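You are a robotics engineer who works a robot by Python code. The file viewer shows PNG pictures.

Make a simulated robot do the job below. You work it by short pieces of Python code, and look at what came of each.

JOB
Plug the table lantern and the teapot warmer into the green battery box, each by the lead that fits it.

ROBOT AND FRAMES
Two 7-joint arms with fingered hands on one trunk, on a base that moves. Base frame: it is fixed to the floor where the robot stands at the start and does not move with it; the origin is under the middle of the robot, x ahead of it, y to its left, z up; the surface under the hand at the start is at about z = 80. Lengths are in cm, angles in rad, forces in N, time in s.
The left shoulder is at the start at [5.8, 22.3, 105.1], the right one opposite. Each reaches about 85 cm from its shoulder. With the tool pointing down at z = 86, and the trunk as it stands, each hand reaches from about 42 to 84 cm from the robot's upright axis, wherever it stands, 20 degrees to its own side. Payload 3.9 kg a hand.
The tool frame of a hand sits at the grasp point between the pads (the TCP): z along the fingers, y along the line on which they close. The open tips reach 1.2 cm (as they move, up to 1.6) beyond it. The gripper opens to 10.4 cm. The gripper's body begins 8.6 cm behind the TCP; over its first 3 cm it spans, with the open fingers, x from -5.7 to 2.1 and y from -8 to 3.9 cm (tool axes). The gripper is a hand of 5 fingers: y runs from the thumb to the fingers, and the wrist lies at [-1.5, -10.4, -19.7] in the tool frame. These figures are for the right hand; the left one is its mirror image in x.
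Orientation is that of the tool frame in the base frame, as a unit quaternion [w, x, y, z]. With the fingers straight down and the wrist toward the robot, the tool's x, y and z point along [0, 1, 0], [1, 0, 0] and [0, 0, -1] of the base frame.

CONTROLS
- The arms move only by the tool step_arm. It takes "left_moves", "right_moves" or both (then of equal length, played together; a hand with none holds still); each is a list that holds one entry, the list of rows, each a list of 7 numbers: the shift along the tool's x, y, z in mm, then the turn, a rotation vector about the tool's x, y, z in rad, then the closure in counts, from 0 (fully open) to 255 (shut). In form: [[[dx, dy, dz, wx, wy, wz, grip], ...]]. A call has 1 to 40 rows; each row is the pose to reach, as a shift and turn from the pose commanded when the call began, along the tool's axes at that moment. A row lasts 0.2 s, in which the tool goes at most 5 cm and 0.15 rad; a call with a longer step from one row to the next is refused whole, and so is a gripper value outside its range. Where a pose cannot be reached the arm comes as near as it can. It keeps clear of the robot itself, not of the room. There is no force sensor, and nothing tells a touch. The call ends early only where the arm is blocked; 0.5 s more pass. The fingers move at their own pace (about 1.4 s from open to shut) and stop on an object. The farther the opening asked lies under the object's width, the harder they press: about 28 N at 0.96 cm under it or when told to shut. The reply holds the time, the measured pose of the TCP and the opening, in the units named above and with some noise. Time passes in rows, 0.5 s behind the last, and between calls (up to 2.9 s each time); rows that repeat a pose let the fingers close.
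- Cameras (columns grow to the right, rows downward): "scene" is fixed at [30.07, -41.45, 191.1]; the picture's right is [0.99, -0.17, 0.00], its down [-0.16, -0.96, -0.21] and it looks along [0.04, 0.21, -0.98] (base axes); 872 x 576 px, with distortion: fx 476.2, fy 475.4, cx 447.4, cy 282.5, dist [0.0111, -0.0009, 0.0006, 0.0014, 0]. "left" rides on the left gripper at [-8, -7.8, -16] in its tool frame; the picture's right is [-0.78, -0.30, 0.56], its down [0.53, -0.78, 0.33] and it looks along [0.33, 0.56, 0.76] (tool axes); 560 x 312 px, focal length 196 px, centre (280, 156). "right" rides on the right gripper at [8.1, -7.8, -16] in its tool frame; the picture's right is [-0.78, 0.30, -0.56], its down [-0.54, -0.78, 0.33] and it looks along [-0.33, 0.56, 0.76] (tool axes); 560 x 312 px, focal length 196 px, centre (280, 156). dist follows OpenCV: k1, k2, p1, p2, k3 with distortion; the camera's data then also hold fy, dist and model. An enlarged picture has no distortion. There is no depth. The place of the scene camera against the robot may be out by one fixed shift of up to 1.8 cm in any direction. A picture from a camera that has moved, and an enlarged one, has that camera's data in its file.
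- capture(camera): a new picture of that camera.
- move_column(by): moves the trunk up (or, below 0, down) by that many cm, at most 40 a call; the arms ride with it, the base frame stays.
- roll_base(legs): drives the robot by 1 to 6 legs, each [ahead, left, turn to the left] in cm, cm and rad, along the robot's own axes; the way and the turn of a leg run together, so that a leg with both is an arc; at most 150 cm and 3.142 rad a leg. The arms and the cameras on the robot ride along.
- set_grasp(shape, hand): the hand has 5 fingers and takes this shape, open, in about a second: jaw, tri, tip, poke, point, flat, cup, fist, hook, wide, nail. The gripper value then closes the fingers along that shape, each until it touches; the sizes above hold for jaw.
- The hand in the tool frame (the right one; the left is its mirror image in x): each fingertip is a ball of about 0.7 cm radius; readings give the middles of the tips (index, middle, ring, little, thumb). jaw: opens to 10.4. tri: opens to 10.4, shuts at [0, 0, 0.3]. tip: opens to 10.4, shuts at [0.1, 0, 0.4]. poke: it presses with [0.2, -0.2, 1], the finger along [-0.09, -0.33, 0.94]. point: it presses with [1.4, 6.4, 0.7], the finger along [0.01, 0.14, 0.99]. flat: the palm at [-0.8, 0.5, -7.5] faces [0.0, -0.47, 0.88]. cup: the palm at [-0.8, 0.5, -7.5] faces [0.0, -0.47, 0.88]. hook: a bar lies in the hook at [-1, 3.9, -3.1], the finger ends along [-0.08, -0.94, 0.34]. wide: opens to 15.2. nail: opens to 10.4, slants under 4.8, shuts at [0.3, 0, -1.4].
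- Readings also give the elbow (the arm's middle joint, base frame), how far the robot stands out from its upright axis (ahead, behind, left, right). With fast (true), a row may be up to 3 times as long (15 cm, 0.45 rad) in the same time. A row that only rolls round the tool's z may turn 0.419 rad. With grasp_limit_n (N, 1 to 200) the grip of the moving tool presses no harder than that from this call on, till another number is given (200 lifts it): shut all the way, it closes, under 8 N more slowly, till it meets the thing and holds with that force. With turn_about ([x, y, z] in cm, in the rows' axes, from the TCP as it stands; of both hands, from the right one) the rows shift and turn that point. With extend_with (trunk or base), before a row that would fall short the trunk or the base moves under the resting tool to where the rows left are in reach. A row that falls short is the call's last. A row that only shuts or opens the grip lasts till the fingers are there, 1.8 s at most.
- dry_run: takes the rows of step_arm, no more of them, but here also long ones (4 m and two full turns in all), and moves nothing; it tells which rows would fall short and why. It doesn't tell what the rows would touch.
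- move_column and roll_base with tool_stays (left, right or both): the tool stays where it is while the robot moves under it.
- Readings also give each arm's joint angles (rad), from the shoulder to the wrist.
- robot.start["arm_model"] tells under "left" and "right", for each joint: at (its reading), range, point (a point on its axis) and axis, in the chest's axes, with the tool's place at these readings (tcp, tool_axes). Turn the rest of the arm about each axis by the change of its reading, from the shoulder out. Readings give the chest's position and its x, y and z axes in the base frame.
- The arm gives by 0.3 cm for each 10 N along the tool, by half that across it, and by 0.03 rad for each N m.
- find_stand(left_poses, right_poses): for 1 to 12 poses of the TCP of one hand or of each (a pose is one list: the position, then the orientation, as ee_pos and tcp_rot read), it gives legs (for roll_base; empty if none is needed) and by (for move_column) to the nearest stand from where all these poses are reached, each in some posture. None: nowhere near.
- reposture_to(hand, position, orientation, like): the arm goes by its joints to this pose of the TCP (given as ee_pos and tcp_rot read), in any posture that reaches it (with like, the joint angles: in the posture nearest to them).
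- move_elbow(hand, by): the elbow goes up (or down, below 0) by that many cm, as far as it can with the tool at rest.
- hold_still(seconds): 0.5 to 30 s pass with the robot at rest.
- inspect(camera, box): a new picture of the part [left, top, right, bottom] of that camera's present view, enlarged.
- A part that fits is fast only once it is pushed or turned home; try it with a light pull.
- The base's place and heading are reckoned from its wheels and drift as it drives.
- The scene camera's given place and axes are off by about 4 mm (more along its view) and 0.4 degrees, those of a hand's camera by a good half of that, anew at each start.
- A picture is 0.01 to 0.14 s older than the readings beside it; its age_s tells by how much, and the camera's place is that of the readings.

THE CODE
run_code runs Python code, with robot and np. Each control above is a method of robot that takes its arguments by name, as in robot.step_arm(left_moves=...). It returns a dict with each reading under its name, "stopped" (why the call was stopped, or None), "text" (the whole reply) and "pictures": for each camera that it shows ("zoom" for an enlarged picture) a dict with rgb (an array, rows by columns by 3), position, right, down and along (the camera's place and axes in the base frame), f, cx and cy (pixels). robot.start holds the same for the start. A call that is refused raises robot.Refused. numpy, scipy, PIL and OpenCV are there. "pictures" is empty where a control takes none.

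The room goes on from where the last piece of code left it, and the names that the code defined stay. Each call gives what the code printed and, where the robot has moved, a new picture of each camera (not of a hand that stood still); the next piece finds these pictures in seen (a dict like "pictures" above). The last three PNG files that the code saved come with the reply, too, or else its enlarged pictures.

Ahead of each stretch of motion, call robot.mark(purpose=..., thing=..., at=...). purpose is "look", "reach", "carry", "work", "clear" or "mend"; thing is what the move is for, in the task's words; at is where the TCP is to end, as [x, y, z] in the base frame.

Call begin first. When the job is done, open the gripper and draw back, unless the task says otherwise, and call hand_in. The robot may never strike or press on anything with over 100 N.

Request:
begin()

```text
The code runs in /workdir/runs/start0.
clock: 0.0
left_ee_pos: [48.24, 2.9, 115.66]
left_tcp_rot: [-0.001, 0.708, 0.706, 0.0]
left_opening: 10.37
left_shape: jaw
left_fingertips: [[-0.57, 5.82, 0.27], [1.1, 5.86, 0.46], [2.8, 6.02, 0.03], [4.32, 5.68, -1.93], [-0.02, -5.85, 0.18]]
left_joint angles: [2.128, 0.267, -1.047, 1.571, 1.297, -2.011, 1.176]
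left_elbow: [35.16, 29.25, 118.0]
right_ee_pos: [40.16, -30.73, 111.39]
right_tcp_rot: [-0.001, 0.708, 0.706, 0.001]
right_opening: 10.38
right_shape: jaw
right_fingertips: [[0.59, 5.77, 0.3], [-1.19, 5.95, 0.35], [-2.77, 5.87, 0.01], [-4.31, 5.71, -1.96], [-0.05, -5.86, 0.18]]
right_joint angles: [0.255, 2.14, 0.524, 2.033, 1.962, -1.274, 0.702]
right_elbow: [5.76, -49.53, 123.62]
trunk travel left (down, up): [-17.5, 21.6]
robot x, y, heading: [0.25, 0.09, -0.0]
stands out: [55.7, 42.4, 36.5, 57.6]
chest position: [1.84, -0.09, 105.65]
chest axes: [[0.9858, 0.0002, -0.1677], [0.0, 1.0, 0.0014], [0.1677, -0.0013, 0.9858]]
at 0 s; pictures: scene, right, left
```

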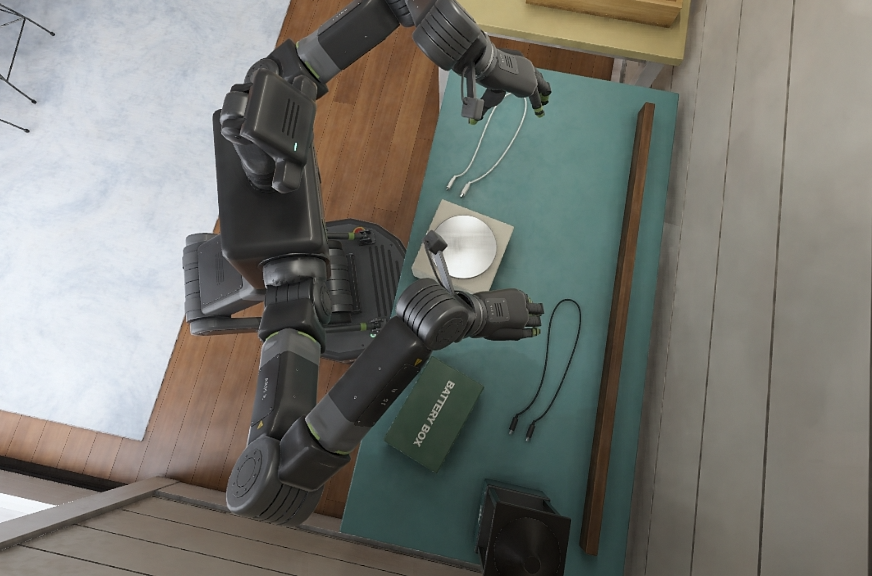

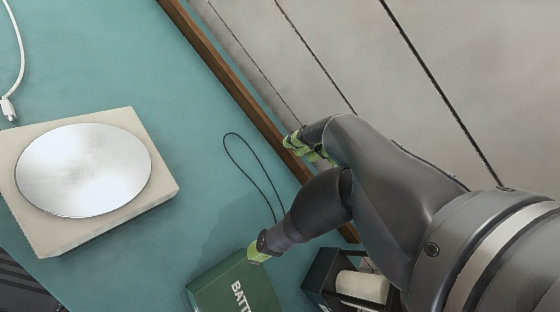

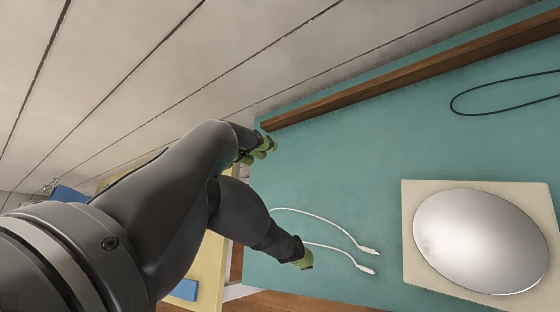

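```python
import json
print(robot.start.keys())
for k,v in robot.start['pictures'].items():
    print(k,{a:(b if a!='rgb' else b.shape) for a,b in v.items()})
print(robot.start['arm_model'])
from PIL import Image
def zoom(cam,box,name):
    r=robot.inspect(camera=cam,box=box)
    p=r['pictures']['zoom']
    Image.fromarray(p['rgb']).save(name)
    print(name,{a:(b if a!='rgb' else b.shape) for a,b in p.items()})
    return p
z1=zoom('scene',[420,130,540,220],'z1.png')
z2=zoom('scene',[470,380,590,470],'z2.png')
z3=zoom('scene',[370,340,510,490],'z3.png')
```

```text
dict_keys(['stopped', 'text', 'clock', 'left_ee_pos', 'left_tcp_rot', 'left_opening', 'left_shape', 'left_fingertips', 'left_joint angles', 'left_elbow', 'right_ee_pos', 'right_tcp_rot', 'right_opening', 'right_shape', 'right_fingertips', 'right_joint angles', 'right_elbow', 'trunk travel left (down, up)', 'robot x, y, heading', 'stands out', 'chest position', 'chest axes', 'pictures', 'arm_model'])
scene {'position': array([ 30.07, -41.45, 191.1 ]), 'right': array([ 0.986, -0.167,  0.   ]), 'down': array([-0.1632, -0.9634, -0.2126]), 'along': array([ 0.0355,  0.2096, -0.9771]), 'f': 476.2, 'cx': 447.4, 'cy': 282.5, 'fy': 475.4, 'dist': array([ 0.0111, -0.0009,  0.0006,  0.0014,  0.    ]), 'model': 'radial', 'age_s': 0.016, 'rgb': (576, 872, 3)}
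right {'position': array([ 32.39, -22.58, 127.27]), 'right': array([ 0.2958, -0.7766,  0.5562]), 'down': array([-0.777 , -0.5344, -0.3328]), 'along': array([ 0.5557, -0.3337, -0.7615]), 'f': 195.7, 'cx': 280.0, 'cy': 156.0, 'age_s': 0.019, 'rgb': (312, 560, 3)}
left {'position': array([ 40.28,  -5.18, 131.54]), 'right': array([-0.2965, -0.7761, -0.5565]), 'down': array([-0.778 ,  0.5342, -0.3304]), 'along': array([ 0.5538,  0.335 , -0.7623]), 'f': 195.7, 'cx': 280.0, 'cy': 156.0, 'age_s': 0.039, 'rgb': (312, 560, 3)}
{'left': {'at': [2.12668, 0.26791, -1.04685, 1.57132, 1.29661, -2.01027, 1.176], 'range': [[-1.15192, 2.96706], [-0.40143, 2.56563], [-2.56563, 2.56563], [0.03491, 2.51327], [-2.86234, 2.86234], [-2.00713, 2.00713], [-3.00197, 3.00197]], 'point': [[3.87, 15.5, 0.03], [3.87, 22.45, 0.02], [11.92, 25.05, 5.02], [30.55, 29.47, 17.8], [31.51, 21.92, 24.11], [30.05, 4.76, 35.35], [34.05, 4.76, 31.58]], 'axis': [[-0.0002, -1.0, 0.0013], [-0.5287, 0.0013, 0.8488], [-0.8186, -0.2651, -0.5095], [0.5701, -0.4834, -0.6643], [0.0706, 0.8344, -0.5466], [-0.6337, -0.3857, -0.6706], [-0.7272, 0.0013, 0.6864]], 'slides': [False, False, False, False, False, False, False], 'tcp': [43.66, 3.23, 17.66], 'tool_axes': [[0.0001, 1.0, -0.0018], [0.9858, 0.0002, 0.1676], [0.1676, -0.0018, -0.9858]]}, 'right': {'at': [0.25569, 2.13977, 0.52412, 2.03278, 1.96123, -1.27322, 0.70215], 'range': [[-1.15192, 2.96706], [-0.40143, 2.56563], [-2.56563, 2.56563], [0.03491, 2.51327], [-2.86234, 2.86234], [-2.00713, 2.00713], [-3.00197, 3.00197]], 'point': [[3.87, -15.21, 0.07], [3.86, -22.16, 0.08], [2.52, -30.43, 5.21], [0.84, -49.2, 18.44], [8.16, -44.49, 23.11], [22.86, -31.8, 29.88], [26.86, -31.81, 26.1]], 'axis': [[-0.0002, -1.0, 0.0013], [-0.9672, -0.0001, -0.254], [-0.137, -0.8418, 0.5222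], [-0.6692, 0.4673, 0.5777], [0.7149, 0.6171, 0.3289], [0.4422, -0.7633, 0.471], [0.7275, -0.0019, -0.6861]], 'slides': [False, False, False, False, False, False, False], 'tcp': [36.47, -30.35, 12.19], 'tool_axes': [[0.0012, 1.0, -0.0015], [0.9858, -0.001, 0.168], [0.168, -0.0017, -0.9858]]}}
z1.png {'position': array([ 30.07, -41.45, 191.1 ]), 'right': array([ 0.986, -0.167,  0.   ]), 'down': array([-0.1632, -0.9634, -0.2126]), 'along': array([ 0.0355,  0.2096, -0.9771]), 'f': 3048.2, 'cx': 227.8, 'cy': 977.4, 'age_s': 0.016, 'rgb': (577, 872, 3)}
z2.png {'position': array([ 30.07, -41.45, 191.1 ]), 'right': array([ 0.986, -0.167,  0.   ]), 'down': array([-0.1632, -0.9634, -0.2126]), 'along': array([ 0.0355,  0.2096, -0.9771]), 'f': 3053.8, 'cx': -91.8, 'cy': -624.4, 'age_s': 0.016, 'rgb': (577, 872, 3)}
z3.png {'position': array([ 30.07, -41.45, 191.1 ]), 'right': array([ 0.986, -0.167,  0.   ]), 'down': array([-0.1632, -0.9634, -0.2126]), 'along': array([ 0.0355,  0.2096, -0.9771]), 'f': 1835.0, 'cx': 464.6, 'cy': -221.9, 'age_s': 0.016, 'rgb': (577, 872, 3)}
at 0 s; pictures: z1.png, z2.png, z3.png
```

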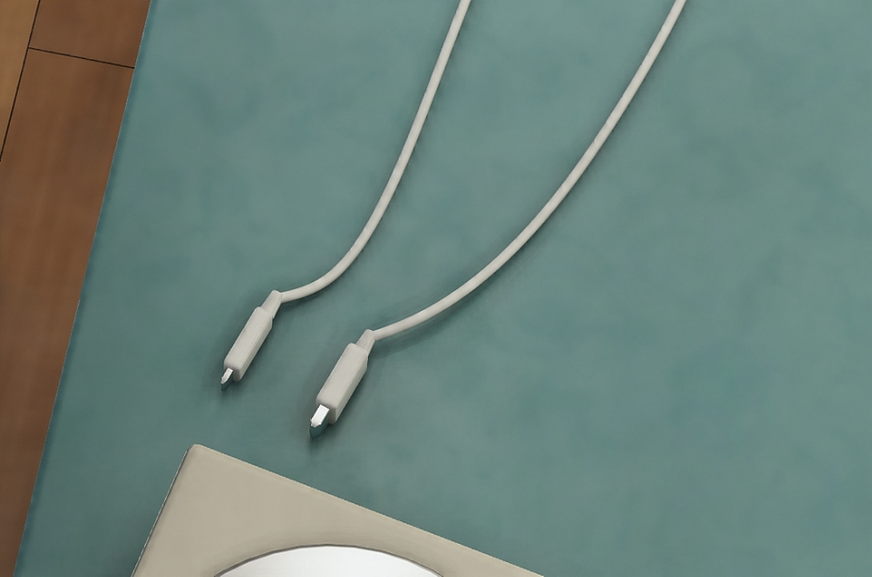

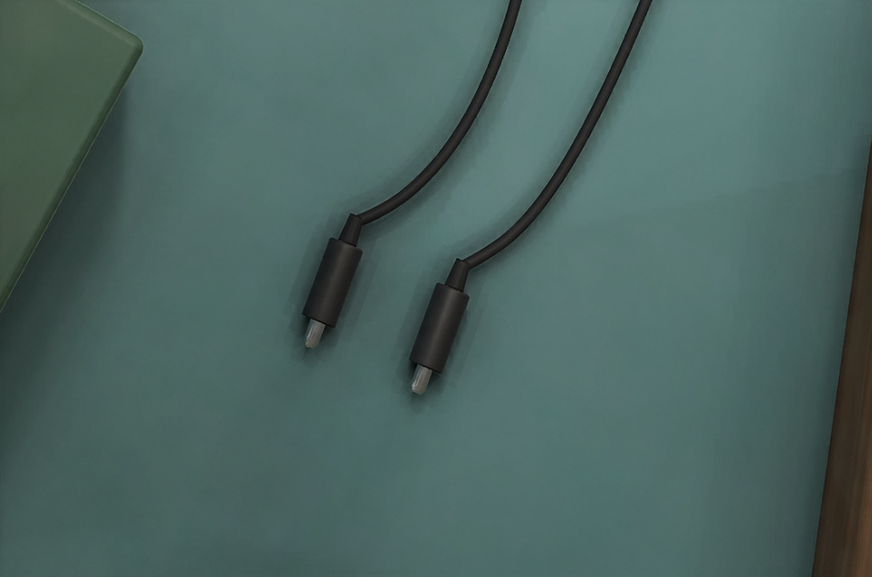

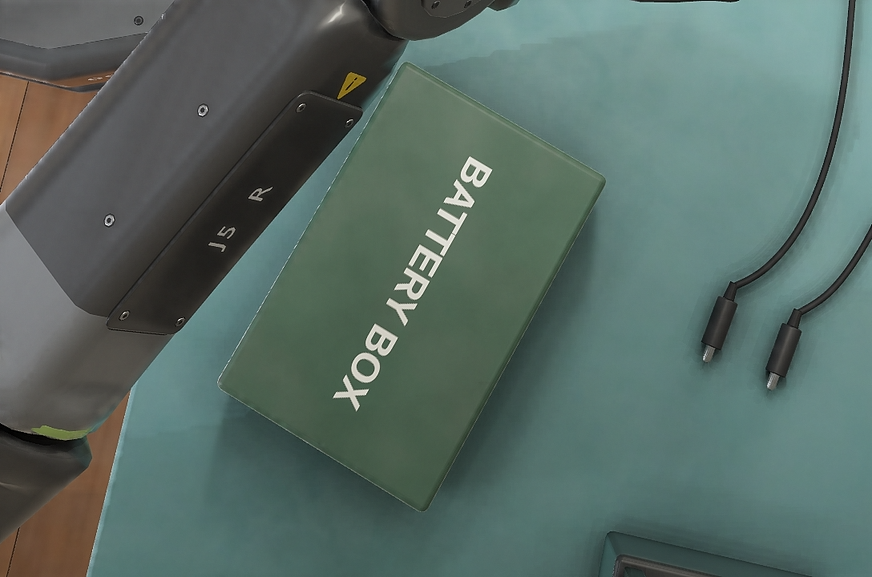

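```python
z4=zoom('scene',[450,465,600,576],'z4.png')
z5=zoom('right',[160,210,420,312],'z5.png')
z6=zoom('right',[0,90,200,270],'z6.png')
```

```text
z4.png {'position': array([ 30.07, -41.45, 191.1 ]), 'right': array([ 0.986, -0.167,  0.   ]), 'down': array([-0.1632, -0.9634, -0.2126]), 'along': array([ 0.0355,  0.2096, -0.9771]), 'f': 2487.8, 'cx': 33.2, 'cy': -951.0, 'age_s': 0.016, 'rgb': (577, 872, 3)}
z5.png {'position': array([ 32.39, -22.58, 127.27]), 'right': array([ 0.2958, -0.7766,  0.5562]), 'down': array([-0.777 , -0.5344, -0.3328]), 'along': array([ 0.5557, -0.3337, -0.7615]), 'f': 421.6, 'cx': 258.5, 'cy': -24.0, 'age_s': 0.019, 'rgb': (312, 560, 3)}
z6.png {'position': array([ 32.39, -22.58, 127.27]), 'right': array([ 0.2958, -0.7766,  0.5562]), 'down': array([-0.777 , -0.5344, -0.3328]), 'along': array([ 0.5557, -0.3337, -0.7615]), 'f': 339.3, 'cx': 485.3, 'cy': 114.4, 'age_s': 0.019, 'rgb': (312, 560, 3)}
at 0 s; pictures: z4.png, z5.png, z6.png
```

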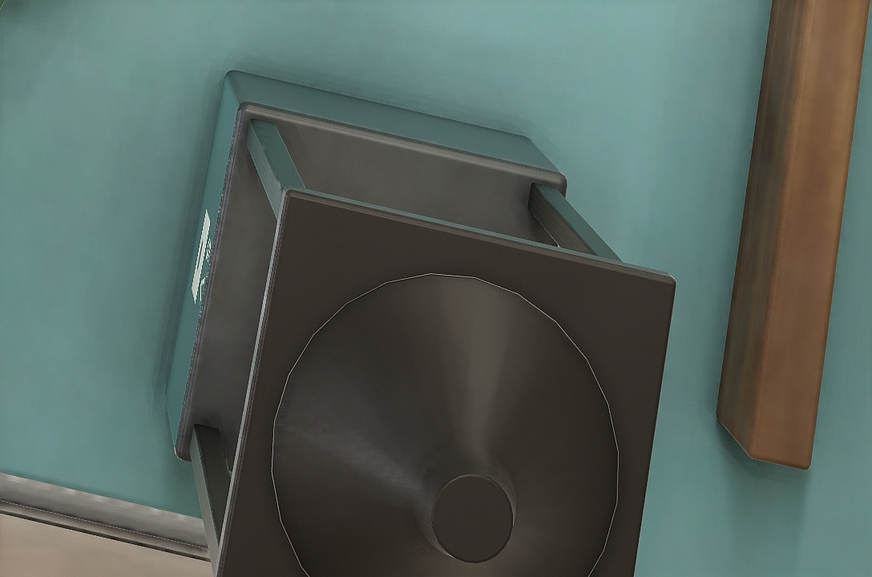

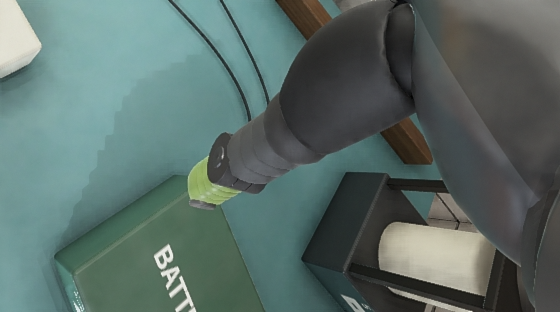

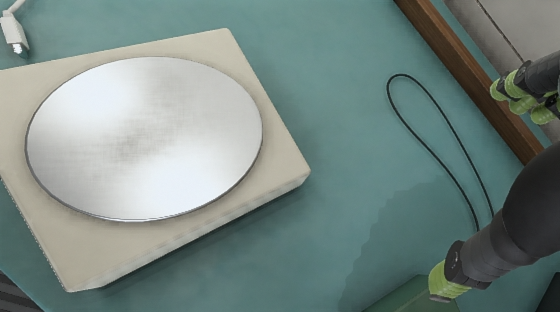

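```python
z7=zoom('left',[340,160,560,312],'z7.png')
z8=zoom('scene',[395,185,535,315],'z8.png')
z9=zoom('left',[340,235,400,285],'z9.png')
```

```text
z7.png {'position': array([ 40.28,  -5.18, 131.54]), 'right': array([-0.2965, -0.7761, -0.5565]), 'down': array([-0.778 ,  0.5342, -0.3304]), 'along': array([ 0.5538,  0.335 , -0.7623]), 'f': 401.8, 'cx': -14.7, 'cy': -8.2, 'age_s': 0.039, 'rgb': (312, 560, 3)}
z8.png {'position': array([ 30.07, -41.45, 191.1 ]), 'right': array([ 0.986, -0.167,  0.   ]), 'down': array([-0.1632, -0.9634, -0.2126]), 'along': array([ 0.0355,  0.2096, -0.9771]), 'f': 2109.5, 'cx': 358.1, 'cy': 432.6, 'age_s': 0.016, 'rgb': (577, 872, 3)}
z9.png {'position': array([ 40.28,  -5.18, 131.54]), 'right': array([-0.2965, -0.7761, -0.5565]), 'down': array([-0.778 ,  0.5342, -0.3304]), 'along': array([ 0.5538,  0.335 , -0.7623]), 'f': 1221.3, 'cx': -281.6, 'cy': -493.0, 'age_s': 0.039, 'rgb': (312, 560, 3)}
at 0 s; pictures: z7.png, z8.png, z9.png
```

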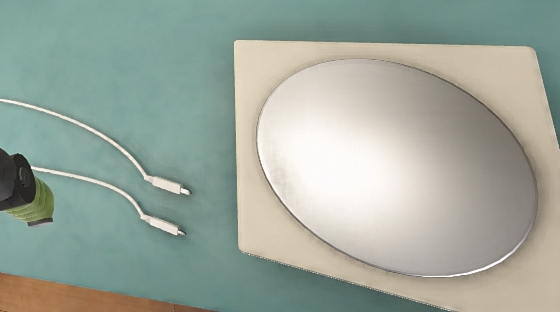

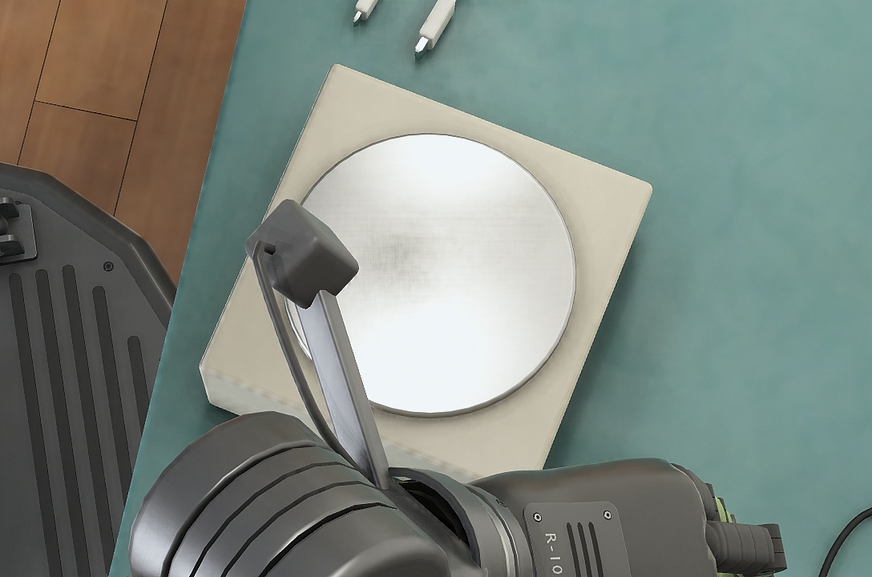

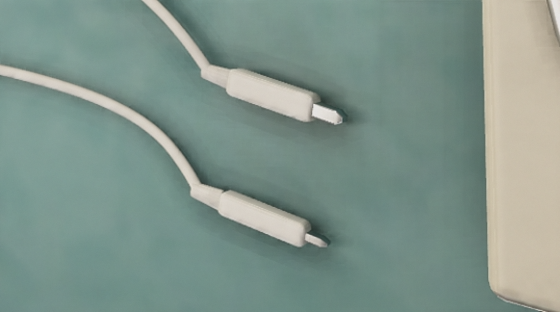

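```python
import cv2
from scipy.spatial.transform import Rotation as Rot
np.set_printoptions(precision=2,suppress=True,linewidth=150)
def ray(p,u,v):
    if 'dist' in p:
        K=np.array([[p['f'],0,p['cx']],[0,p['fy'],p['cy']],[0,0,1]])
        x,y=cv2.undistortPoints(np.array([[[u,v]]],float),K,p['dist'])[0,0]
    else:
        x=(u-p['cx'])/p['f'];y=(v-p['cy'])/p['f']
    d=p['along']+x*p['right']+y*p['down']
    return p['position'],d/np.linalg.norm(d)
def onz(p,u,v,z):
    o,d=ray(p,u,v);return o+d*(z-o[2])/d[2]
def proj(p,X):
    X=np.asarray(X,float);d=X-p['position'];z=d@p['along']
    return np.stack([p['cx']+p['f']*(d@p['right'])/z,p['cy']+p.get('fy',p['f'])*(d@p['down'])/z],-1)
def tri(*obs):
    A=np.zeros((3,3));b=np.zeros(3);R=[]
    for p,u,v in obs:
        o,d=ray(p,u,v);M=np.eye(3)-np.outer(d,d);A+=M;b+=M@o;R.append((o,M))
    X=np.linalg.solve(A,b)
    return X,[round(float(np.linalg.norm(M@(X-o))),2) for o,M in R]
S=robot.start['pictures']
print('white plug A tip (left)',tri((z1,224,385),(z9,329,243)))
print('white plug A rear',tri((z1,277,293),(z9,193,190)))
print('white plug B tip',tri((z1,315,428),(z9,342,119)))
print('white plug B rear',tri((z1,369,333),(z9,204,71)))
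print('warmer far left corner',tri((z8,336,65),(z7,239,250)))
print('warmer far right',tri((z8,652,186),(z7,235,41),(z6,229,29)))
print('warmer near right',tri((z7,532,47),(z6,310,171)))
print('warmer near left',tri((z8,200,366),(z6,68,291)))
print('box corner',tri((z3,405,63),(z5,75,276)))
print('box corner',tri((z3,606,181),(z5,213,199)))
print('lantern base top corner',tri((z4,242,104),(z5,346,270)),tri((z4,566,178),(z5,387,175)))
print('lantern base bot corner',tri((z4,228,72),(z5,303,260)),tri((z4,530,136),(z5,347,172)))
for n,(p,u,v) in dict(b1=(z2,311,347),b1r=(z2,355,216),b2=(z2,418,393),b2r=(z2,461,261)).items(): print(n,onz(p,u,v,80.6))
for u,v in [(342,530),(450,68),(678,95),(624,570),(404,262)]: print('table',onz(S['scene'],u,v,80))
```

```text
white plug A tip (left) (array([37.78,  6.01, 79.48]), [0.19, 0.19])
white plug A rear (array([40.58,  9.83, 78.69]), [0.16, 0.16])
white plug B tip (array([40.98,  3.63, 79.45]), [0.18, 0.18])
white plug B rear (array([43.94,  7.52, 78.6 ]), [0.09, 0.09])
warmer far left corner (array([35.88,  1.2 , 85.73]), [0.24, 0.24])
warmer far right (array([51.11, -8.58, 87.36]), [0.31, 0.37, 0.42])
warmer near right (array([ 41.73, -23.2 ,  88.41]), [0.3, 0.3])
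warmer near left (array([ 26.28, -12.72,  80.73]), [0.01, 0.01])
box corner (array([ 28.06, -34.75,  86.94]), [0.25, 0.25])
box corner (array([ 37.16, -42.96,  89.07]), [0.45, 0.45])
lantern base top corner (array([ 35.33, -62.16,  87.22]), [0.49, 0.49]) (array([ 47.12, -66.94,  86.91]), [0.31, 0.31])
lantern base bot corner (array([ 35.24, -62.31,  79.79]), [0.4, 0.4]) (array([ 47.2 , -66.8 ,  79.89]), [0.4, 0.4])
b1 [ 42.09 -54.02  80.6 ]
b1r [ 44.46 -49.98  80.6 ]
b2 [ 45.44 -56.13  80.6 ]
b2r [ 47.8  -52.08  80.6 ]
table [  2.78 -67.31  80.  ]
table [44.46 39.58 80.  ]
table [101.45  21.65  80.  ]
table [ 60.24 -84.7   80.  ]
table [ 24.63 -10.87  80.  ]
at 0 s; pictures: none, as the robot has not moved
```

```python
z10=zoom('scene',[120,400,520,576],'z10.png')
z11=zoom('scene',[430,165,490,205],'z11.png')
z12=zoom('scene',[495,405,555,445],'z12.png')
```

```text
z10.png {'position': array([ 30.07, -41.45, 191.1 ]), 'right': array([ 0.99, -0.17,  0.  ]), 'down': array([-0.16, -0.96, -0.21]), 'along': array([ 0.04,  0.21, -0.98]), 'f': 1041.0, 'cx': 713.5, 'cy': -67.3, 'age_s': 0.016, 'rgb': (577, 872, 3)}
z11.png {'position': array([ 30.07, -41.45, 191.1 ]), 'right': array([ 0.99, -0.17,  0.  ]), 'down': array([-0.16, -0.96, -0.21]), 'along': array([ 0.04,  0.21, -0.98]), 'f': 6863.2, 'cx': 254.8, 'cy': 1695.7, 'age_s': 0.016, 'rgb': (577, 872, 3)}
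z12.png {'position': array([ 30.07, -41.45, 191.1 ]), 'right': array([ 0.99, -0.17,  0.  ]), 'down': array([-0.16, -0.96, -0.21]), 'along': array([ 0.04,  0.21, -0.98]), 'f': 6877.3, 'cx': -680.9, 'cy': -1767.9, 'age_s': 0.016, 'rgb': (577, 872, 3)}
at 0 s; pictures: z10.png, z11.png, z12.png
```

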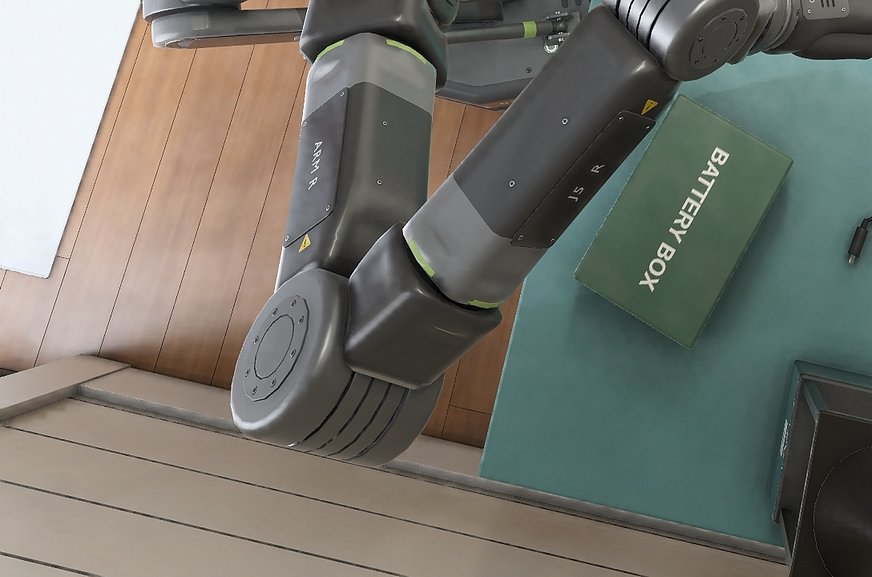

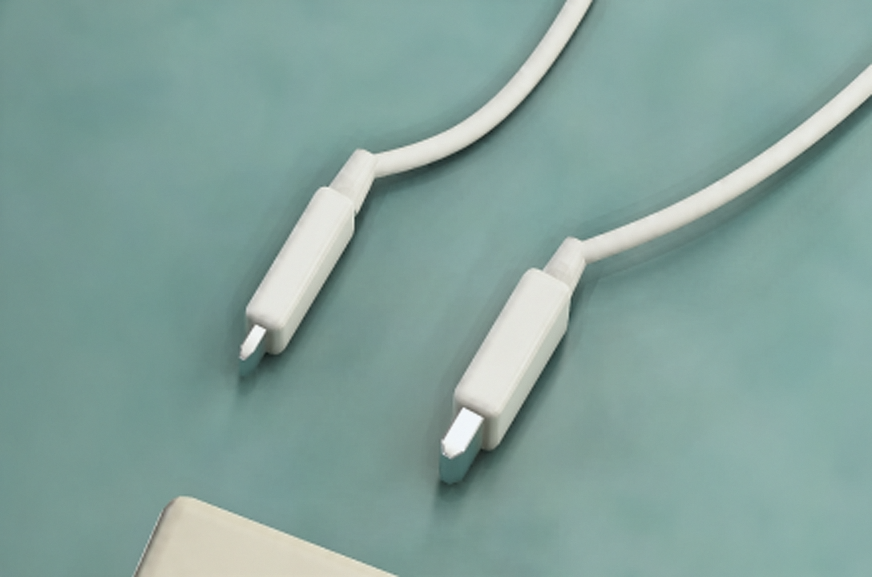

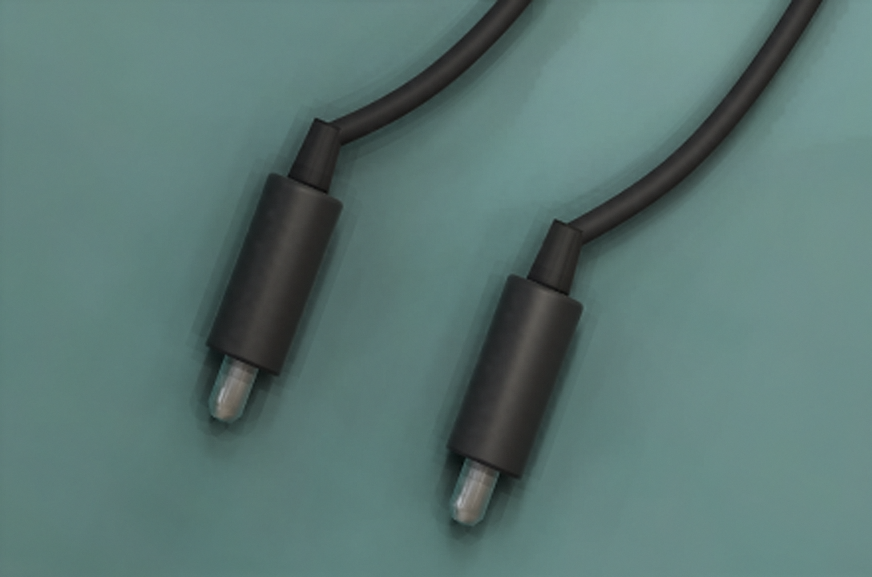

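```python
th=np.radians(-21.3);A_=np.array([np.cos(th),np.sin(th),0]);L_=np.array([-np.sin(th),np.cos(th),0])
def al(X): return np.array([X@A_,X@L_,X[2]])
for n,u,v,z in [('skirt floor',130,368,0),('skirt floor',482,448,0),('skirt top',80,386,10),('skirt top',480,478,10),('wall',80,400,10),('wall',780,560,10),('table corner',481,477,80),('table edge',780,545,80),('rug',48,277,0),('door',80,356,0)]:
    X=onz(z10,u,v,z);print(n,X,al(X))
for u,v in [(647,103),(655,104),(598,555),(585,555)]: print('rail',al(onz(S['scene'],u,v,83)))
for n,(p,u,v) in dict(a=(z11,246,358),ar=(z11,362,153),b=(z11,450,455),br=(z11,573,240)).items(): print(n,onz(p,u,v,81.2))
for u,v in [(287,190),(675,279)]:
  for z in (100,103,106): print('lant top',z,al(onz(z4,u,v,z)))
print('lant base',al(onz(z4,242,104,87)),al(onz(z4,566,178,87)),al(onz(z4,177,457,87)))
print('box top',[al(onz(z3,u,v,87)) for u,v in [(405,63),(606,181),(425,512),(218,383)]])
print('warmer top',[al(onz(z8,u,v,86.5)) for u,v in [(336,65),(652,186),(200,366)]])
```

```text
skirt floor [-74.88 -59.31   0.  ] [-48.22 -82.46   0.  ]
skirt floor [-16.64 -82.09   0.  ] [ 14.31 -82.52   0.  ]
skirt top [-77.54 -59.78  10.  ] [-50.53 -83.86  10.  ]
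skirt top [-15.04 -84.31  10.  ] [ 16.61 -84.01  10.  ]
wall [-77.62 -61.92  10.  ] [-49.83 -85.89  10.  ]
wall [  30.09 -103.98   10.  ] [ 65.81 -85.95  10.  ]
table corner [  2.5  -67.67  80.  ] [ 26.91 -62.14  80.  ]
table edge [ 30.32 -78.52  80.  ] [ 56.77 -62.14  80.  ]
rug [-88.31 -41.86   0.  ] [-67.07 -71.08   0.  ]
door [-83.29 -55.92   0.  ] [-57.29 -82.35   0.  ]
rail [78.12 50.95 83.  ]
rail [80.11 51.06 83.  ]
rail [ 80.17 -54.59  83.  ]
rail [ 77.57 -55.14  83.  ]
a [37.83  5.25 81.2 ]
ar [40.43  8.64 81.2 ]
b [40.96  2.92 81.2 ]
br [43.73  6.45 81.2 ]
lant top 100 [ 55.59 -45.5  100.  ]
lant top 103 [ 55.17 -44.91 103.  ]
lant top 106 [ 54.76 -44.33 106.  ]
lant top 100 [ 68.95 -45.6  100.  ]
lant top 103 [ 68.1  -45.01 103.  ]
lant top 106 [ 67.25 -44.42 106.  ]
lant base [ 55.08 -45.31  87.  ] [ 67.94 -45.41  87.  ] [ 54.98 -58.21  87.  ]
box top [array([ 38.52, -22.23,  87.  ]), array([ 50.79, -26.3 ,  87.  ]), array([ 44.54, -45.23,  87.  ]), array([ 32.19, -41.06,  87.  ])]
warmer top [array([33.3 , 13.79, 86.5 ]), array([50.79, 10.56, 86.5 ]), array([29.85, -3.64, 86.5 ])]
at 0 s; pictures: none, as the robot has not moved
```

```python
from scipy.optimize import least_squares
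AM=robot.start['arm_model']
def q2R(q): return Rot.from_quat([q[1],q[2],q[3],q[0]]).as_matrix()
def R2q(R):
    x,y,z,w=Rot.from_matrix(R).as_quat();return [w,x,y,z]
def rodr(a,t):
    K=np.array([[0,-a[2],a[1]],[a[2],0,-a[0]],[-a[1],a[0],0]]);return np.eye(3)+np.sin(t)*K+(1-np.cos(t))*K@K
for h in AM:
    m=AM[h];m['P']=np.array(m['point']);m['Ax']=np.array([np.array(a)/np.linalg.norm(a) for a in m['axis']]);m['rg']=np.array(m['range'])
def fk(h,q,ch,full=False):
    m=AM[h];R=np.eye(3);t=np.zeros(3);pts=[];axs=[]
    for i in range(7):
        pts.append(R@m['P'][i]+t);axs.append(R@m['Ax'][i])
        Ri=rodr(m['Ax'][i],q[i]-m['at'][i]);ti=m['P'][i]-Ri@m['P'][i]
        t=R@ti+t;R=R@Ri
    p=R@np.array(m['tcp'])+t;Rt=R@np.array(m['tool_axes']).T
    cp,cR=ch
    if full: return cR@p+cp,cR@Rt,np.array(pts)@cR.T+cp,np.array(axs)@cR.T
    return cR@p+cp,cR@Rt
def chest_of(r): return np.array(r['chest position']),np.array(r['chest axes']).T
ch0=chest_of(robot.start)
print(fk('right',robot.start['right_joint angles'],ch0,True))
def ik(h,p,R,ch,q0,w=0.02,it=60):
    m=AM[h];q=np.array(q0,float);lo=m['rg'][:,0]+0.03;hi=m['rg'][:,1]-0.03;mid=(lo+hi)/2;half=(hi-lo)/2
    for k in range(it):
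        pp,RR,P,Ax=fk(h,q,ch,True)
        e=np.r_[(p-pp)/20,Rot.from_matrix(R@RR.T).as_rotvec()]
        J=np.vstack([np.cross(Ax,pp-P).T/20,Ax.T])
        Ji=J.T@np.linalg.inv(J@J.T+1e-3*np.eye(6))
        g=-((q-mid)/half)**5*(0.3 if k<it-10 else 0)
        dq=Ji@e+(np.eye(7)-Ji@J)@g*(1 if w else 0)
        dq*=min(1,0.3/np.abs(dq).max()) if np.abs(dq).max()>0 else 1
        q=np.clip(q+dq,lo,hi)
    pp,RR,P,Ax=fk(h,q,ch,True)
    return q,np.linalg.norm(p-pp)+20*np.linalg.norm(Rot.from_matrix(R@RR.T).as_rotvec()),P,np.min(np.minimum(q-m['rg'][:,0],m['rg'][:,1]-q))
def Rz(d): return Rot.from_euler('z',d,degrees=True).as_matrix()
def ch_at(a,l,hd,dz=0,ch=ch0):
    o=a*A_+l*L_;R=Rz(hd);return o+R@(ch[0]-np.array([.25,.09,0]))+[0,0,dz],R@ch[1]
UP=np.array([0,0,1.])
def gR(hd,tilt):
    p=Rz(hd)@[1,0,0];y=Rz(hd+90)@[1,0,0];t=np.radians(tilt);z=-UP*np.cos(t)+p*np.sin(t)
    return np.column_stack([np.cross(y,z),y,z])
def T(a,l,z): return a*A_+l*L_+z*UP
tasks=dict(wpick=(T(36,21,81),-126),warm=(T(28,5.5,83.5),-32.4),box=(T(32,-30.5,83.5),-40),bpick=(T(61,-33,81),-120),lant=(T(52,-51.8,83.5),-21.3))
qr=robot.start['right_joint angles']
for tilt in (30,45):
 for a,l,hd in [(-20,0,-21),(-20,-15,-21),(-20,15,-21),(-10,-15,-21),(-5,-25,-21),(-20,-15,0)]:
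  print('stand',a,l,hd,'tilt',tilt)
  for n,(p,h_) in tasks.items():
    q,e,P,mg=ik('right',p,gR(h_,tilt),ch_at(a,l,hd),qr)
    print('   ',n,q,round(e,2),'elbow',al(P[3]),'mg',round(mg,2))
```

```text
(array([ 39.82, -30.44, 111.47]), array([[ 0.,  1., -0.],
       [ 1., -0., -0.],
       [-0., -0., -1.]]), array([[  5.67, -15.3 , 105.05],
       [  5.66, -22.25, 105.05],
       [  5.2 , -30.53, 110.32],
       [  5.77, -49.31, 123.62],
       [ 13.77, -44.6 , 127.  ],
       [ 29.4 , -31.92, 131.21],
       [ 32.7 , -31.92, 126.8 ]]), array([[ 0.  , -1.  , -0.  ],
       [-1.  ,  0.  , -0.09],
       [-0.05, -0.84,  0.54],
       [-0.56,  0.47,  0.68],
       [ 0.76,  0.62,  0.2 ],
       [ 0.52, -0.76,  0.39],
       [ 0.6 , -0.  , -0.8 ]]))
stand -20 0 -21 tilt 30
    wpick [-1.12  2.54  1.27  1.49  1.44 -1.89  2.08] 71.74 elbow [ 12.7  -39.26 112.26] mg 0.03
    warm [-1.12  2.54  1.22  2.05  0.8  -0.81  0.53] 16.2 elbow [ 12.71 -39.29 112.16] mg 0.03
    box [-0.61  1.99  0.46  1.96  1.83 -0.33 -0.9 ] 0.0 elbow [ -3.12 -51.81 113.89] mg 0.54
    bpick [-1.12  2.54  0.88  0.62  1.36 -0.92  0.66] 35.8 elbow [ 12.69 -39.57 111.54] mg 0.03
    lant [-1.12  2.47  1.44  0.06  2.58 -1.51 -2.41] 30.82 elbow [ 11.53 -41.   112.27] mg 0.03
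stand -20 -15 -21 tilt 30
    wpick [-1.12  2.54  1.3   1.39  1.6  -1.9   2.32] 92.3 elbow [ 12.7  -54.25 112.32] mg 0.03
    warm [-1.12  2.54  1.3   1.96  0.75 -1.02  0.76] 42.75 elbow [ 12.7  -54.25 112.32] mg 0.03
    box [-0.82  2.36  0.69  2.09  0.85 -0.38  0.4 ] 0.0 elbow [  6.58 -59.4  117.15] mg 0.21
    bpick [-1.12  2.54  1.02  0.82  1.19 -1.17  0.95] 46.19 elbow [ 12.72 -54.43 111.79] mg 0.03
    lant [-1.12  2.5   1.01  0.52  2.83 -1.15 -2.18] 17.19 elbow [ 12.19 -55.3  111.63] mg 0.03
stand -20 15 -21 tilt 30
    wpick [-1.12  2.54  1.23  1.58  1.27 -1.83  1.83] 50.32 elbow [ 12.71 -24.28 112.19] mg 0.03
    warm [-0.87  2.43  0.79  2.19  0.76 -0.45  0.48] 0.0 elbow [  8.56 -27.43 116.98] mg 0.13
    box [ 0.47  1.23 -0.09  1.62  1.7  -1.12 -1.4 ] 0.0 elbow [ -9.12 -38.13  95.11] mg 0.88
    bpick [-1.12  2.54  1.56  0.06  2.24 -1.84 -2.74] 72.06 elbow [ 12.59 -24.19 112.82] mg 0.03
    lant [-1.08  2.17  1.25  0.36  2.81 -1.38 -2.53] 34.53 elbow [  4.98 -33.12 110.84] mg 0.06
stand -10 -15 -21 tilt 30
    wpick [-1.12  2.54  1.33  1.56  1.7  -1.91  2.52] 88.72 elbow [ 22.69 -54.23 112.38] mg 0.03
    warm [-1.12  2.54  1.33  2.25  0.68 -1.32  1.04] 45.34 elbow [ 22.69 -54.23 112.38] mg 0.03
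    box [-0.7   2.25  0.59  2.45  0.54 -0.57  0.69] 0.0 elbow [ 13.04 -62.07 117.62] mg 0.07
    bpick [-1.12  2.54  1.07  1.18  1.06 -1.31  1.1 ] 29.96 elbow [ 22.72 -54.39 111.88] mg 0.03
    lant [-1.12  2.14  0.98  1.21  2.64 -0.87 -2.02] 0.48 elbow [ 14.18 -64.   109.23] mg 0.03
stand -5 -25 -21 tilt 30
    wpick [-1.12  2.54  1.36  1.56  1.83 -1.88  2.74] 100.95 elbow [ 27.68 -64.22 112.44] mg 0.03
    warm [-1.12  2.54  1.37  2.39  0.73 -1.78  1.51] 70.98 elbow [ 27.68 -64.22 112.45] mg 0.03
    box [-1.    2.54  0.99  2.48  0.55 -1.01  0.95] 4.69 elbow [ 26.65 -64.46 115.1 ] mg 0.03
    bpick [-1.12  2.54  1.15  1.37  1.06 -1.53  1.33] 36.57 elbow [ 27.72 -64.33 112.03] mg 0.03
    lant [-0.99  2.1   0.88  1.66  2.4  -0.58 -1.66] 0.0 elbow [ 17.58 -74.72 111.04] mg 0.16
stand -20 -15 0 tilt 30
    wpick [-1.12  2.54  1.2   1.15  1.53 -1.87  1.99] 70.02 elbow [ 24.62 -39.97 112.13] mg 0.03
    warm [-1.12  2.54  1.22  1.99  0.77 -1.05  0.78] 18.02 elbow [ 24.62 -39.96 112.17] mg 0.03
    box [-0.07  1.36  0.19  2.36  1.01 -0.96 -0.22] 0.0 elbow [  5.23 -63.63  98.37] mg 0.16
    bpick [-1.12  2.54  0.76  0.82  1.34 -1.08  0.89] 12.67 elbow [ 24.71 -40.36 111.35] mg 0.03
    lant [ 0.9   1.15 -0.26  0.95  1.71 -1.39 -1.84] 0.0 elbow [ 13.97 -57.56  96.  ] mg 0.62
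stand -20 0 -21 tilt 45
    wpick [-1.12  2.54  1.23  1.37  1.57 -1.98  2.01] 77.21 elbow [ 12.71 -39.28 112.18] mg 0.03
    warm [-1.12  2.54  1.16  2.18  0.43 -1.06  0.7 ] 20.43 elbow [ 12.72 -39.32 112.06] mg 0.03
    box [-0.55  1.96  0.32  2.11  0.47 -0.22  0.24] 0.0 elbow [ -4.39 -52.39 113.48] mg 0.4
    bpick [-1.12  2.54  0.87  0.67  1.13 -1.09  0.74] 41.33 elbow [ 12.69 -39.57 111.54] mg 0.03
    lant [-1.12  2.38  1.37  0.15  2.81 -1.39 -2.62] 33.23 elbow [  9.89 -43.3  111.65] mg 0.03
stand -20 -15 -21 tilt 45
    wpick [-1.12  2.54  1.26  1.26  1.74 -1.98  2.21] 96.79 elbow [ 12.7  -54.27 112.24] mg 0.03
    warm [-1.12  2.54  1.26  2.11  0.48 -1.36  0.87] 48.99 elbow [ 12.7  -54.27 112.24] mg 0.03
    box [-0.86  2.37  0.66  2.22  0.21 -0.64  0.82] 0.0 elbow [  7.38 -59.12 116.21] mg 0.19
    bpick [-1.12  2.54  1.    0.83  1.06 -1.37  0.96] 52.81 elbow [ 12.71 -54.45 111.75] mg 0.03
    lant [-1.12  2.31  1.06  0.9   2.83 -0.79 -2.4 ] 15.18 elbow [  8.31 -60.29 110.58] mg 0.03
stand -20 15 -21 tilt 45
    wpick [-1.12  2.54  1.19  1.49  1.37 -1.98  1.77] 57.12 elbow [ 12.71 -24.3  112.11] mg 0.03
    warm [-0.93  2.45  0.76  2.32  0.2  -0.71  0.8 ] 0.0 elbow [  9.6  -26.92 115.72] mg 0.11
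    box [ 0.15  1.09  0.26  1.78  1.54 -0.99 -1.51] 0.0 elbow [-12.69 -36.52  90.18] mg 0.74
    bpick [-1.12  2.54  0.65  0.29  1.54 -0.77  0.37] 41.36 elbow [ 12.6  -24.84 111.19] mg 0.03
    lant [-1.12  2.24  1.46  0.09  2.83 -1.46 -2.76] 38.78 elbow [  6.8  -31.62 110.92] mg 0.03
stand -10 -15 -21 tilt 45
    wpick [-1.12  2.54  1.3   1.42  1.85 -1.98  2.4 ] 92.39 elbow [ 22.7  -54.25 112.32] mg 0.03
    warm [-1.12  2.54  1.26  2.47  0.54 -1.97  1.31] 62.12 elbow [ 22.7  -54.27 112.24] mg 0.03
    box [-0.81  2.3   0.56  2.48  0.09 -0.9   0.89] 5.57 elbow [ 15.34 -60.95 116.29] mg 0.03
    bpick [-1.12  2.54  1.04  1.17  0.99 -1.51  1.08] 37.61 elbow [ 22.72 -54.41 111.83] mg 0.03
    lant [-1.12  2.    0.96  1.41  2.74 -0.6  -2.3 ] 0.64 elbow [ 10.61 -66.3  108.17] mg 0.03
stand -5 -25 -21 tilt 45
    wpick [-1.12  2.54  1.34  1.42  1.99 -1.97  2.59] 103.7 elbow [ 27.69 -64.23 112.39] mg 0.03
    warm [-1.12  2.54  1.18  2.48  0.77 -1.98  2.18] 85.05 elbow [ 27.72 -64.31 112.08] mg 0.03
    box [-1.12  2.54  1.02  2.48  0.29 -1.42  0.91] 15.12 elbow [ 27.72 -64.43 111.78] mg 0.03
    bpick [-1.12  2.54  1.11  1.34  1.05 -1.73  1.29] 44.5 elbow [ 27.72 -64.36 111.96] mg 0.03
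    lant [-0.69  2.23  0.33  1.82  0.59  0.24  0.11] 0.0 elbow [ 17.55 -72.67 117.07] mg 0.33
stand -20 -15 0 tilt 45
    wpick [-1.12  2.54  1.15  1.02  1.64 -1.98  1.87] 75.67 elbow [ 24.64 -40.   112.03] mg 0.03
    warm [-1.12  2.54  1.18  2.09  0.53 -1.33  0.86] 24.37 elbow [ 24.63 -39.98 112.09] mg 0.03
    box [ 0.1   1.68 -0.29  2.48  0.34 -0.78  0.36] 0.0 elbow [  6.99 -63.48 107.88] mg 0.03
    bpick [-1.12  2.54  0.76  0.76  1.22 -1.24  0.85] 21.4 elbow [ 24.71 -40.36 111.35] mg 0.03
    lant [ 0.5   1.06  0.22  1.19  1.63 -1.24 -1.95] 0.0 elbow [ 10.04 -58.22  90.97] mg 0.77
at 0 s; pictures: none, as the robot has not moved
```

```python
def ik(h,p,R,ch,q0,wm=0.02,wq=0.0):
    m=AM[h];lo=m['rg'][:,0]+0.02;hi=m['rg'][:,1]-0.02;mid=(lo+hi)/2;half=(hi-lo)/2;q0=np.clip(np.array(q0,float),lo+1e-3,hi-1e-3)
    def f(q):
        pp,RR=fk(h,q,ch)
        return np.r_[(pp-p)/20,Rot.from_matrix(RR@R.T).as_rotvec(),wm*((q-mid)/half)**3,wq*(q-q0)]
    def jac(q):
        pp,RR,P,Ax=fk(h,q,ch,True)
        return np.vstack([np.cross(Ax,pp-P).T/20,Ax.T,np.diag(wm*3*((q-mid)/half)**2/half),wq*np.eye(7)])
    s=least_squares(f,q0,jac,bounds=(lo,hi),max_nfev=60)
    q=s.x;pp,RR,P,Ax=fk(h,q,ch,True)
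    return q,np.linalg.norm(p-pp)+20*np.linalg.norm(Rot.from_matrix(R@RR.T).as_rotvec()),P,np.min(np.minimum(q-m['rg'][:,0],m['rg'][:,1]-q))
seeds=[qr,[0.8,0.8,0,1.5,1.5,-1,0],[1.2,1.0,-0.5,1.5,1.5,-1.2,1],[0.3,1.2,0,1.8,0.5,-0.5,0]]
def best(h,p,R,ch):
    rs=[ik(h,p,R,ch,s) for s in seeds];return min(rs,key=lambda r:r[1]*3-r[3])
import time;t0=time.time()
for tilt in (20,45):
 for a,l,hd,dz in [(-15,0,-21,0),(-15,-15,-21,0),(-15,-15,0,0),(-15,-15,0,10),(0,-15,0,10),(0,-25,0,10)]:
  print('stand',a,l,hd,dz,'tilt',tilt)
  for n,(p,h_) in tasks.items():
    q,e,P,mg=best('right',p,gR(h_,tilt),ch_at(a,l,hd,dz))
    print('   ',n,q,round(e,2),'elbow',al(P[3]),'mg',round(mg,2))
print(time.time()-t0)
print(robot.find_stand(right_poses=[list(p)+R2q(gR(h_,30)) for p,h_ in tasks.values()]))
```

```text
stand -15 0 -21 0 tilt 20
    wpick [ 1.62 -0.38 -1.57  1.06  0.81 -1.73  1.51] 6.99 elbow [ 19.91  -8.1  101.51] mg 0.02
    warm [ 1.54  0.42 -1.45  2.07  0.95 -1.14  0.22] 0.0 elbow [ 20.7  -33.84  99.23] mg 0.44
    box [ 0.89  1.34 -0.7   2.02  1.61 -0.97 -0.81] 0.0 elbow [ -2.44 -53.91  99.63] mg 0.49
    bpick [ 1.54  0.34 -1.15  0.61  0.62 -1.13  0.38] 0.01 elbow [ 21.62 -31.29  99.54] mg 0.58
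    lant [ 1.64  0.67 -0.79  0.13  1.56 -1.53 -2.24] 5.47 elbow [ 17.22 -41.37 103.73] mg 0.1
stand -15 -15 -21 0 tilt 20
    wpick [ 1.61 -0.38 -1.57  1.11  0.79 -1.41  1.6 ] 21.02 elbow [ 19.86 -23.1  101.11] mg 0.02
    warm [ 1.61 -0.04 -1.53  1.67  0.92 -1.12  0.32] 0.01 elbow [ 22.92 -33.91 100.99] mg 0.36
    box [ 1.32  1.03 -1.17  2.16  1.21 -1.03 -0.23] 0.01 elbow [  7.96 -64.29  98.28] mg 0.35
    bpick [ 1.59  0.05 -1.29  0.48  0.62 -1.2   0.58] 0.02 elbow [ 23.07 -36.73 100.8 ] mg 0.45
    lant [ 1.51  0.66 -0.93  0.59  1.75 -1.48 -1.83] 0.01 elbow [ 17.11 -55.92 100.11] mg 0.53
stand -15 -15 0 0 tilt 20
    wpick [ 1.65 -0.38 -1.57  0.72  0.86 -1.69  1.55] 8.69 elbow [ 20.58 -10.02 102.42] mg 0.02
    warm [ 1.63  0.38 -1.54  1.99  0.84 -1.25  0.58] 0.0 elbow [ 30.78 -32.31 101.74] mg 0.52
    box [ 0.78  1.73 -0.79  2.42  1.21 -0.69 -0.06] 0.02 elbow [  9.13 -64.55 108.83] mg 0.09
    bpick [ 1.57  0.8  -1.45  1.21  0.75 -1.4   0.89] 0.0 elbow [ 28.49 -45.84 101.35] mg 0.61
    lant [ 0.87  1.3  -0.43  1.07  1.9  -1.41 -1.7 ] 0.0 elbow [ 16.65 -60.24  98.82] mg 0.6
stand -15 -15 0 10 tilt 20
    wpick [ 1.45 -0.38 -1.57  0.67  0.69 -1.56  1.59] 9.64 elbow [ 19.52 -10.44 106.5 ] mg 0.02
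    warm [ 1.25  0.37 -1.44  1.91  0.54 -1.23  0.44] 0.0 elbow [ 27.64 -33.17 100.63] mg 0.6
    box [ 0.36  1.59 -0.72  2.33  0.73 -0.55  0.16] 0.01 elbow [ 11.59 -63.79 114.52] mg 0.19
    bpick [ 1.31  0.72 -1.27  1.09  0.56 -1.28  0.91] 0.0 elbow [ 27.58 -44.15 104.78] mg 0.73
    lant [ 0.65  1.13 -0.23  0.97  1.78 -1.34 -1.84] 0.0 elbow [ 16.62 -58.29 103.26] mg 0.66
stand 0 -15 0 10 tilt 20
    wpick [ 1.37 -0.38 -1.57  1.04  0.73 -1.83  1.87] 9.54 elbow [ 33.81 -10.71 104.29] mg 0.02
    warm [ 1.34  0.14 -1.73  2.15  0.41 -1.53  0.92] 0.01 elbow [ 42.1  -25.23 102.18] mg 0.36
    box [ 0.35  1.81 -1.23  2.49 -0.65 -0.28  1.34] 7.49 elbow [ 24.47 -64.06 121.12] mg 0.02
    bpick [ 1.32  1.02 -1.52  1.82  0.58 -1.53  1.33] 0.01 elbow [ 38.98 -52.69 107.6 ] mg 0.48
    lant [-0.35  0.98  0.72  1.65  1.71 -1.36 -1.65] 0.0 elbow [ 16.52 -62.49  99.38] mg 0.65
stand 0 -25 0 10 tilt 20
    wpick [ 1.39 -0.38 -1.57  1.01  0.73 -1.57  1.87] 18.82 elbow [ 34.06 -20.61 105.02] mg 0.02
    warm [ 1.29 -0.1  -1.63  1.78  0.44 -1.45  0.77] 0.01 elbow [ 38.41 -28.31 100.97] mg 0.3
    box [ 0.2   0.95 -0.57  2.49  0.58 -1.19  0.04] 8.63 elbow [ 24.8  -67.19  95.13] mg 0.02
    bpick [ 1.51  0.74 -1.72  1.69  0.69 -1.59  1.49] 0.01 elbow [ 43.73 -54.07 108.87] mg 0.41
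    lant [-0.27  1.    0.5   1.89  1.59 -1.19 -1.36] 0.0 elbow [ 18.21 -72.09  99.11] mg 0.62
stand -15 0 -21 0 tilt 45
    wpick [ 1.58 -0.38 -1.57  1.08  0.71 -1.88  1.26] 14.95 elbow [ 19.75  -8.1  100.42] mg 0.02
    warm [ 1.43  0.35 -1.55  2.24  0.37 -1.38  0.27] 0.01 elbow [ 20.6  -31.56  95.69] mg 0.27
    box [ 0.49  1.53 -0.55  2.28  0.96 -0.51 -0.5 ] 0.01 elbow [ -6.91 -54.98 103.25] mg 0.24
    bpick [ 1.53  0.09 -1.14  0.34  0.18 -1.16  0.34] 0.07 elbow [ 22.77 -23.42  98.97] mg 0.3
    lant [ 1.54  0.8  -1.16  0.25 -0.89  1.37  0.59] 0.2 elbow [ 14.52 -44.37 101.12] mg 0.21
stand -15 -15 -21 0 tilt 45
    wpick [ 1.61 -0.38 -1.57  1.13  0.76 -1.55  1.37] 28.99 elbow [ 19.86 -23.1  101.16] mg 0.02
    warm [ 1.48 -0.12 -1.59  1.8   0.39 -1.38  0.32] 0.01 elbow [ 21.76 -31.35  96.88] mg 0.28
    box [ 1.07  1.03 -1.1   2.4   0.53 -1.06 -0.11] 0.01 elbow [  5.79 -64.32  94.32] mg 0.12
    bpick [ 1.56 -0.21 -1.22  0.15  0.18 -1.2   0.47] 2.26 elbow [ 21.75 -28.39 100.26] mg 0.11
    lant [ 1.05  0.82 -0.47  1.15  1.63 -1.17 -1.91] 0.0 elbow [  9.62 -60.48  91.78] mg 0.84
stand -15 -15 0 0 tilt 45
    wpick [ 1.63 -0.38 -1.57  0.74  0.8  -1.83  1.31] 16.71 elbow [ 20.53 -10.04 101.87] mg 0.02
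    warm [ 1.67  0.22 -1.74  2.07  0.46 -1.53  0.67] 0.01 elbow [ 30.19 -27.11 102.66] mg 0.44
    box [-0.13  0.89  0.35  2.49  0.83 -1.18 -0.61] 5.07 elbow [  3.75 -59.46  85.31] mg 0.02
    bpick [ 1.1   0.1   0.02  1.   -0.83 -1.49  0.04] 0.01 elbow [ 24.87 -27.1   87.21] mg 0.51
    lant [ 0.49  1.7  -0.7   1.43 -0.36  0.66  0.76] 0.01 elbow [ 10.5  -64.09 108.31] mg 0.87
stand -15 -15 0 10 tilt 45
    wpick [ 1.44 -0.38 -1.57  0.69  0.65 -1.7   1.36] 17.7 elbow [ 19.45 -10.46 106.27] mg 0.02
    warm [ 0.73  0.16 -1.14  1.95 -0.2  -1.45 -0.07] 0.01 elbow [ 16.2  -30.5   87.83] mg 0.56
    box [ 0.23  1.48 -0.84  2.46 -0.22 -0.86  0.54] 0.02 elbow [ 11.48 -63.54 110.74] mg 0.05
    bpick [ 1.04  0.21 -0.28  0.79 -0.6  -1.4   0.35] 0.0 elbow [ 24.63 -30.3   95.98] mg 0.61
    lant [ 0.37  1.51 -0.67  1.3  -0.32  0.61  0.56] 0.0 elbow [ 12.05 -63.44 112.1 ] mg 1.06
stand 0 -15 0 10 tilt 45
    wpick [ 1.38 -0.38 -1.57  1.    0.79 -1.94  1.64] 17.42 elbow [ 33.94 -10.66 104.66] mg 0.02
    warm [ 0.21 -0.11 -1.19  2.07 -0.73 -1.49 -0.31] 0.01 elbow [ 13.07 -28.16  82.73] mg 0.29
    box [-0.22  1.36 -1.16  2.49 -1.26 -1.17  0.89] 7.41 elbow [ 22.29 -64.27 106.8 ] mg 0.02
    bpick [ 0.54  0.02 -0.01  1.62 -0.89 -1.59  0.04] 0.01 elbow [ 26.31 -29.27  85.33] mg 0.41
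    lant [-0.34  0.62  0.89  1.82  1.59 -1.25 -2.  ] 0.0 elbow [ 10.02 -56.9   91.9 ] mg 0.69
stand 0 -25 0 10 tilt 45
    wpick [ 1.42 -0.38 -1.57  0.99  0.82 -1.69  1.66] 26.77 elbow [ 34.32 -20.51 105.81] mg 0.02
    warm [ 0.6  -0.27 -1.35  1.69 -0.51 -1.6   0.01] 0.02 elbow [ 21.67 -29.07  87.01] mg 0.13
    box [-0.25  0.58 -0.91  2.49 -0.94 -1.21 -0.02] 6.2 elbow [  9.61 -63.21  88.79] mg 0.02
    bpick [ 0.67 -0.07 -0.2   1.41 -0.95 -1.71  0.21] 0.01 elbow [ 28.47 -34.87  87.44] mg 0.3
    lant [-0.32  0.6   0.67  2.06  1.38 -1.09 -1.73] 0.0 elbow [ 10.   -65.91  90.96] mg 0.45
16.315494775772095
{'stopped': None, 'text': 'legs: []\nby: 10.0', 'legs': [], 'by': 10.0, 'pictures': {}}
at 0 s; pictures: scene
```

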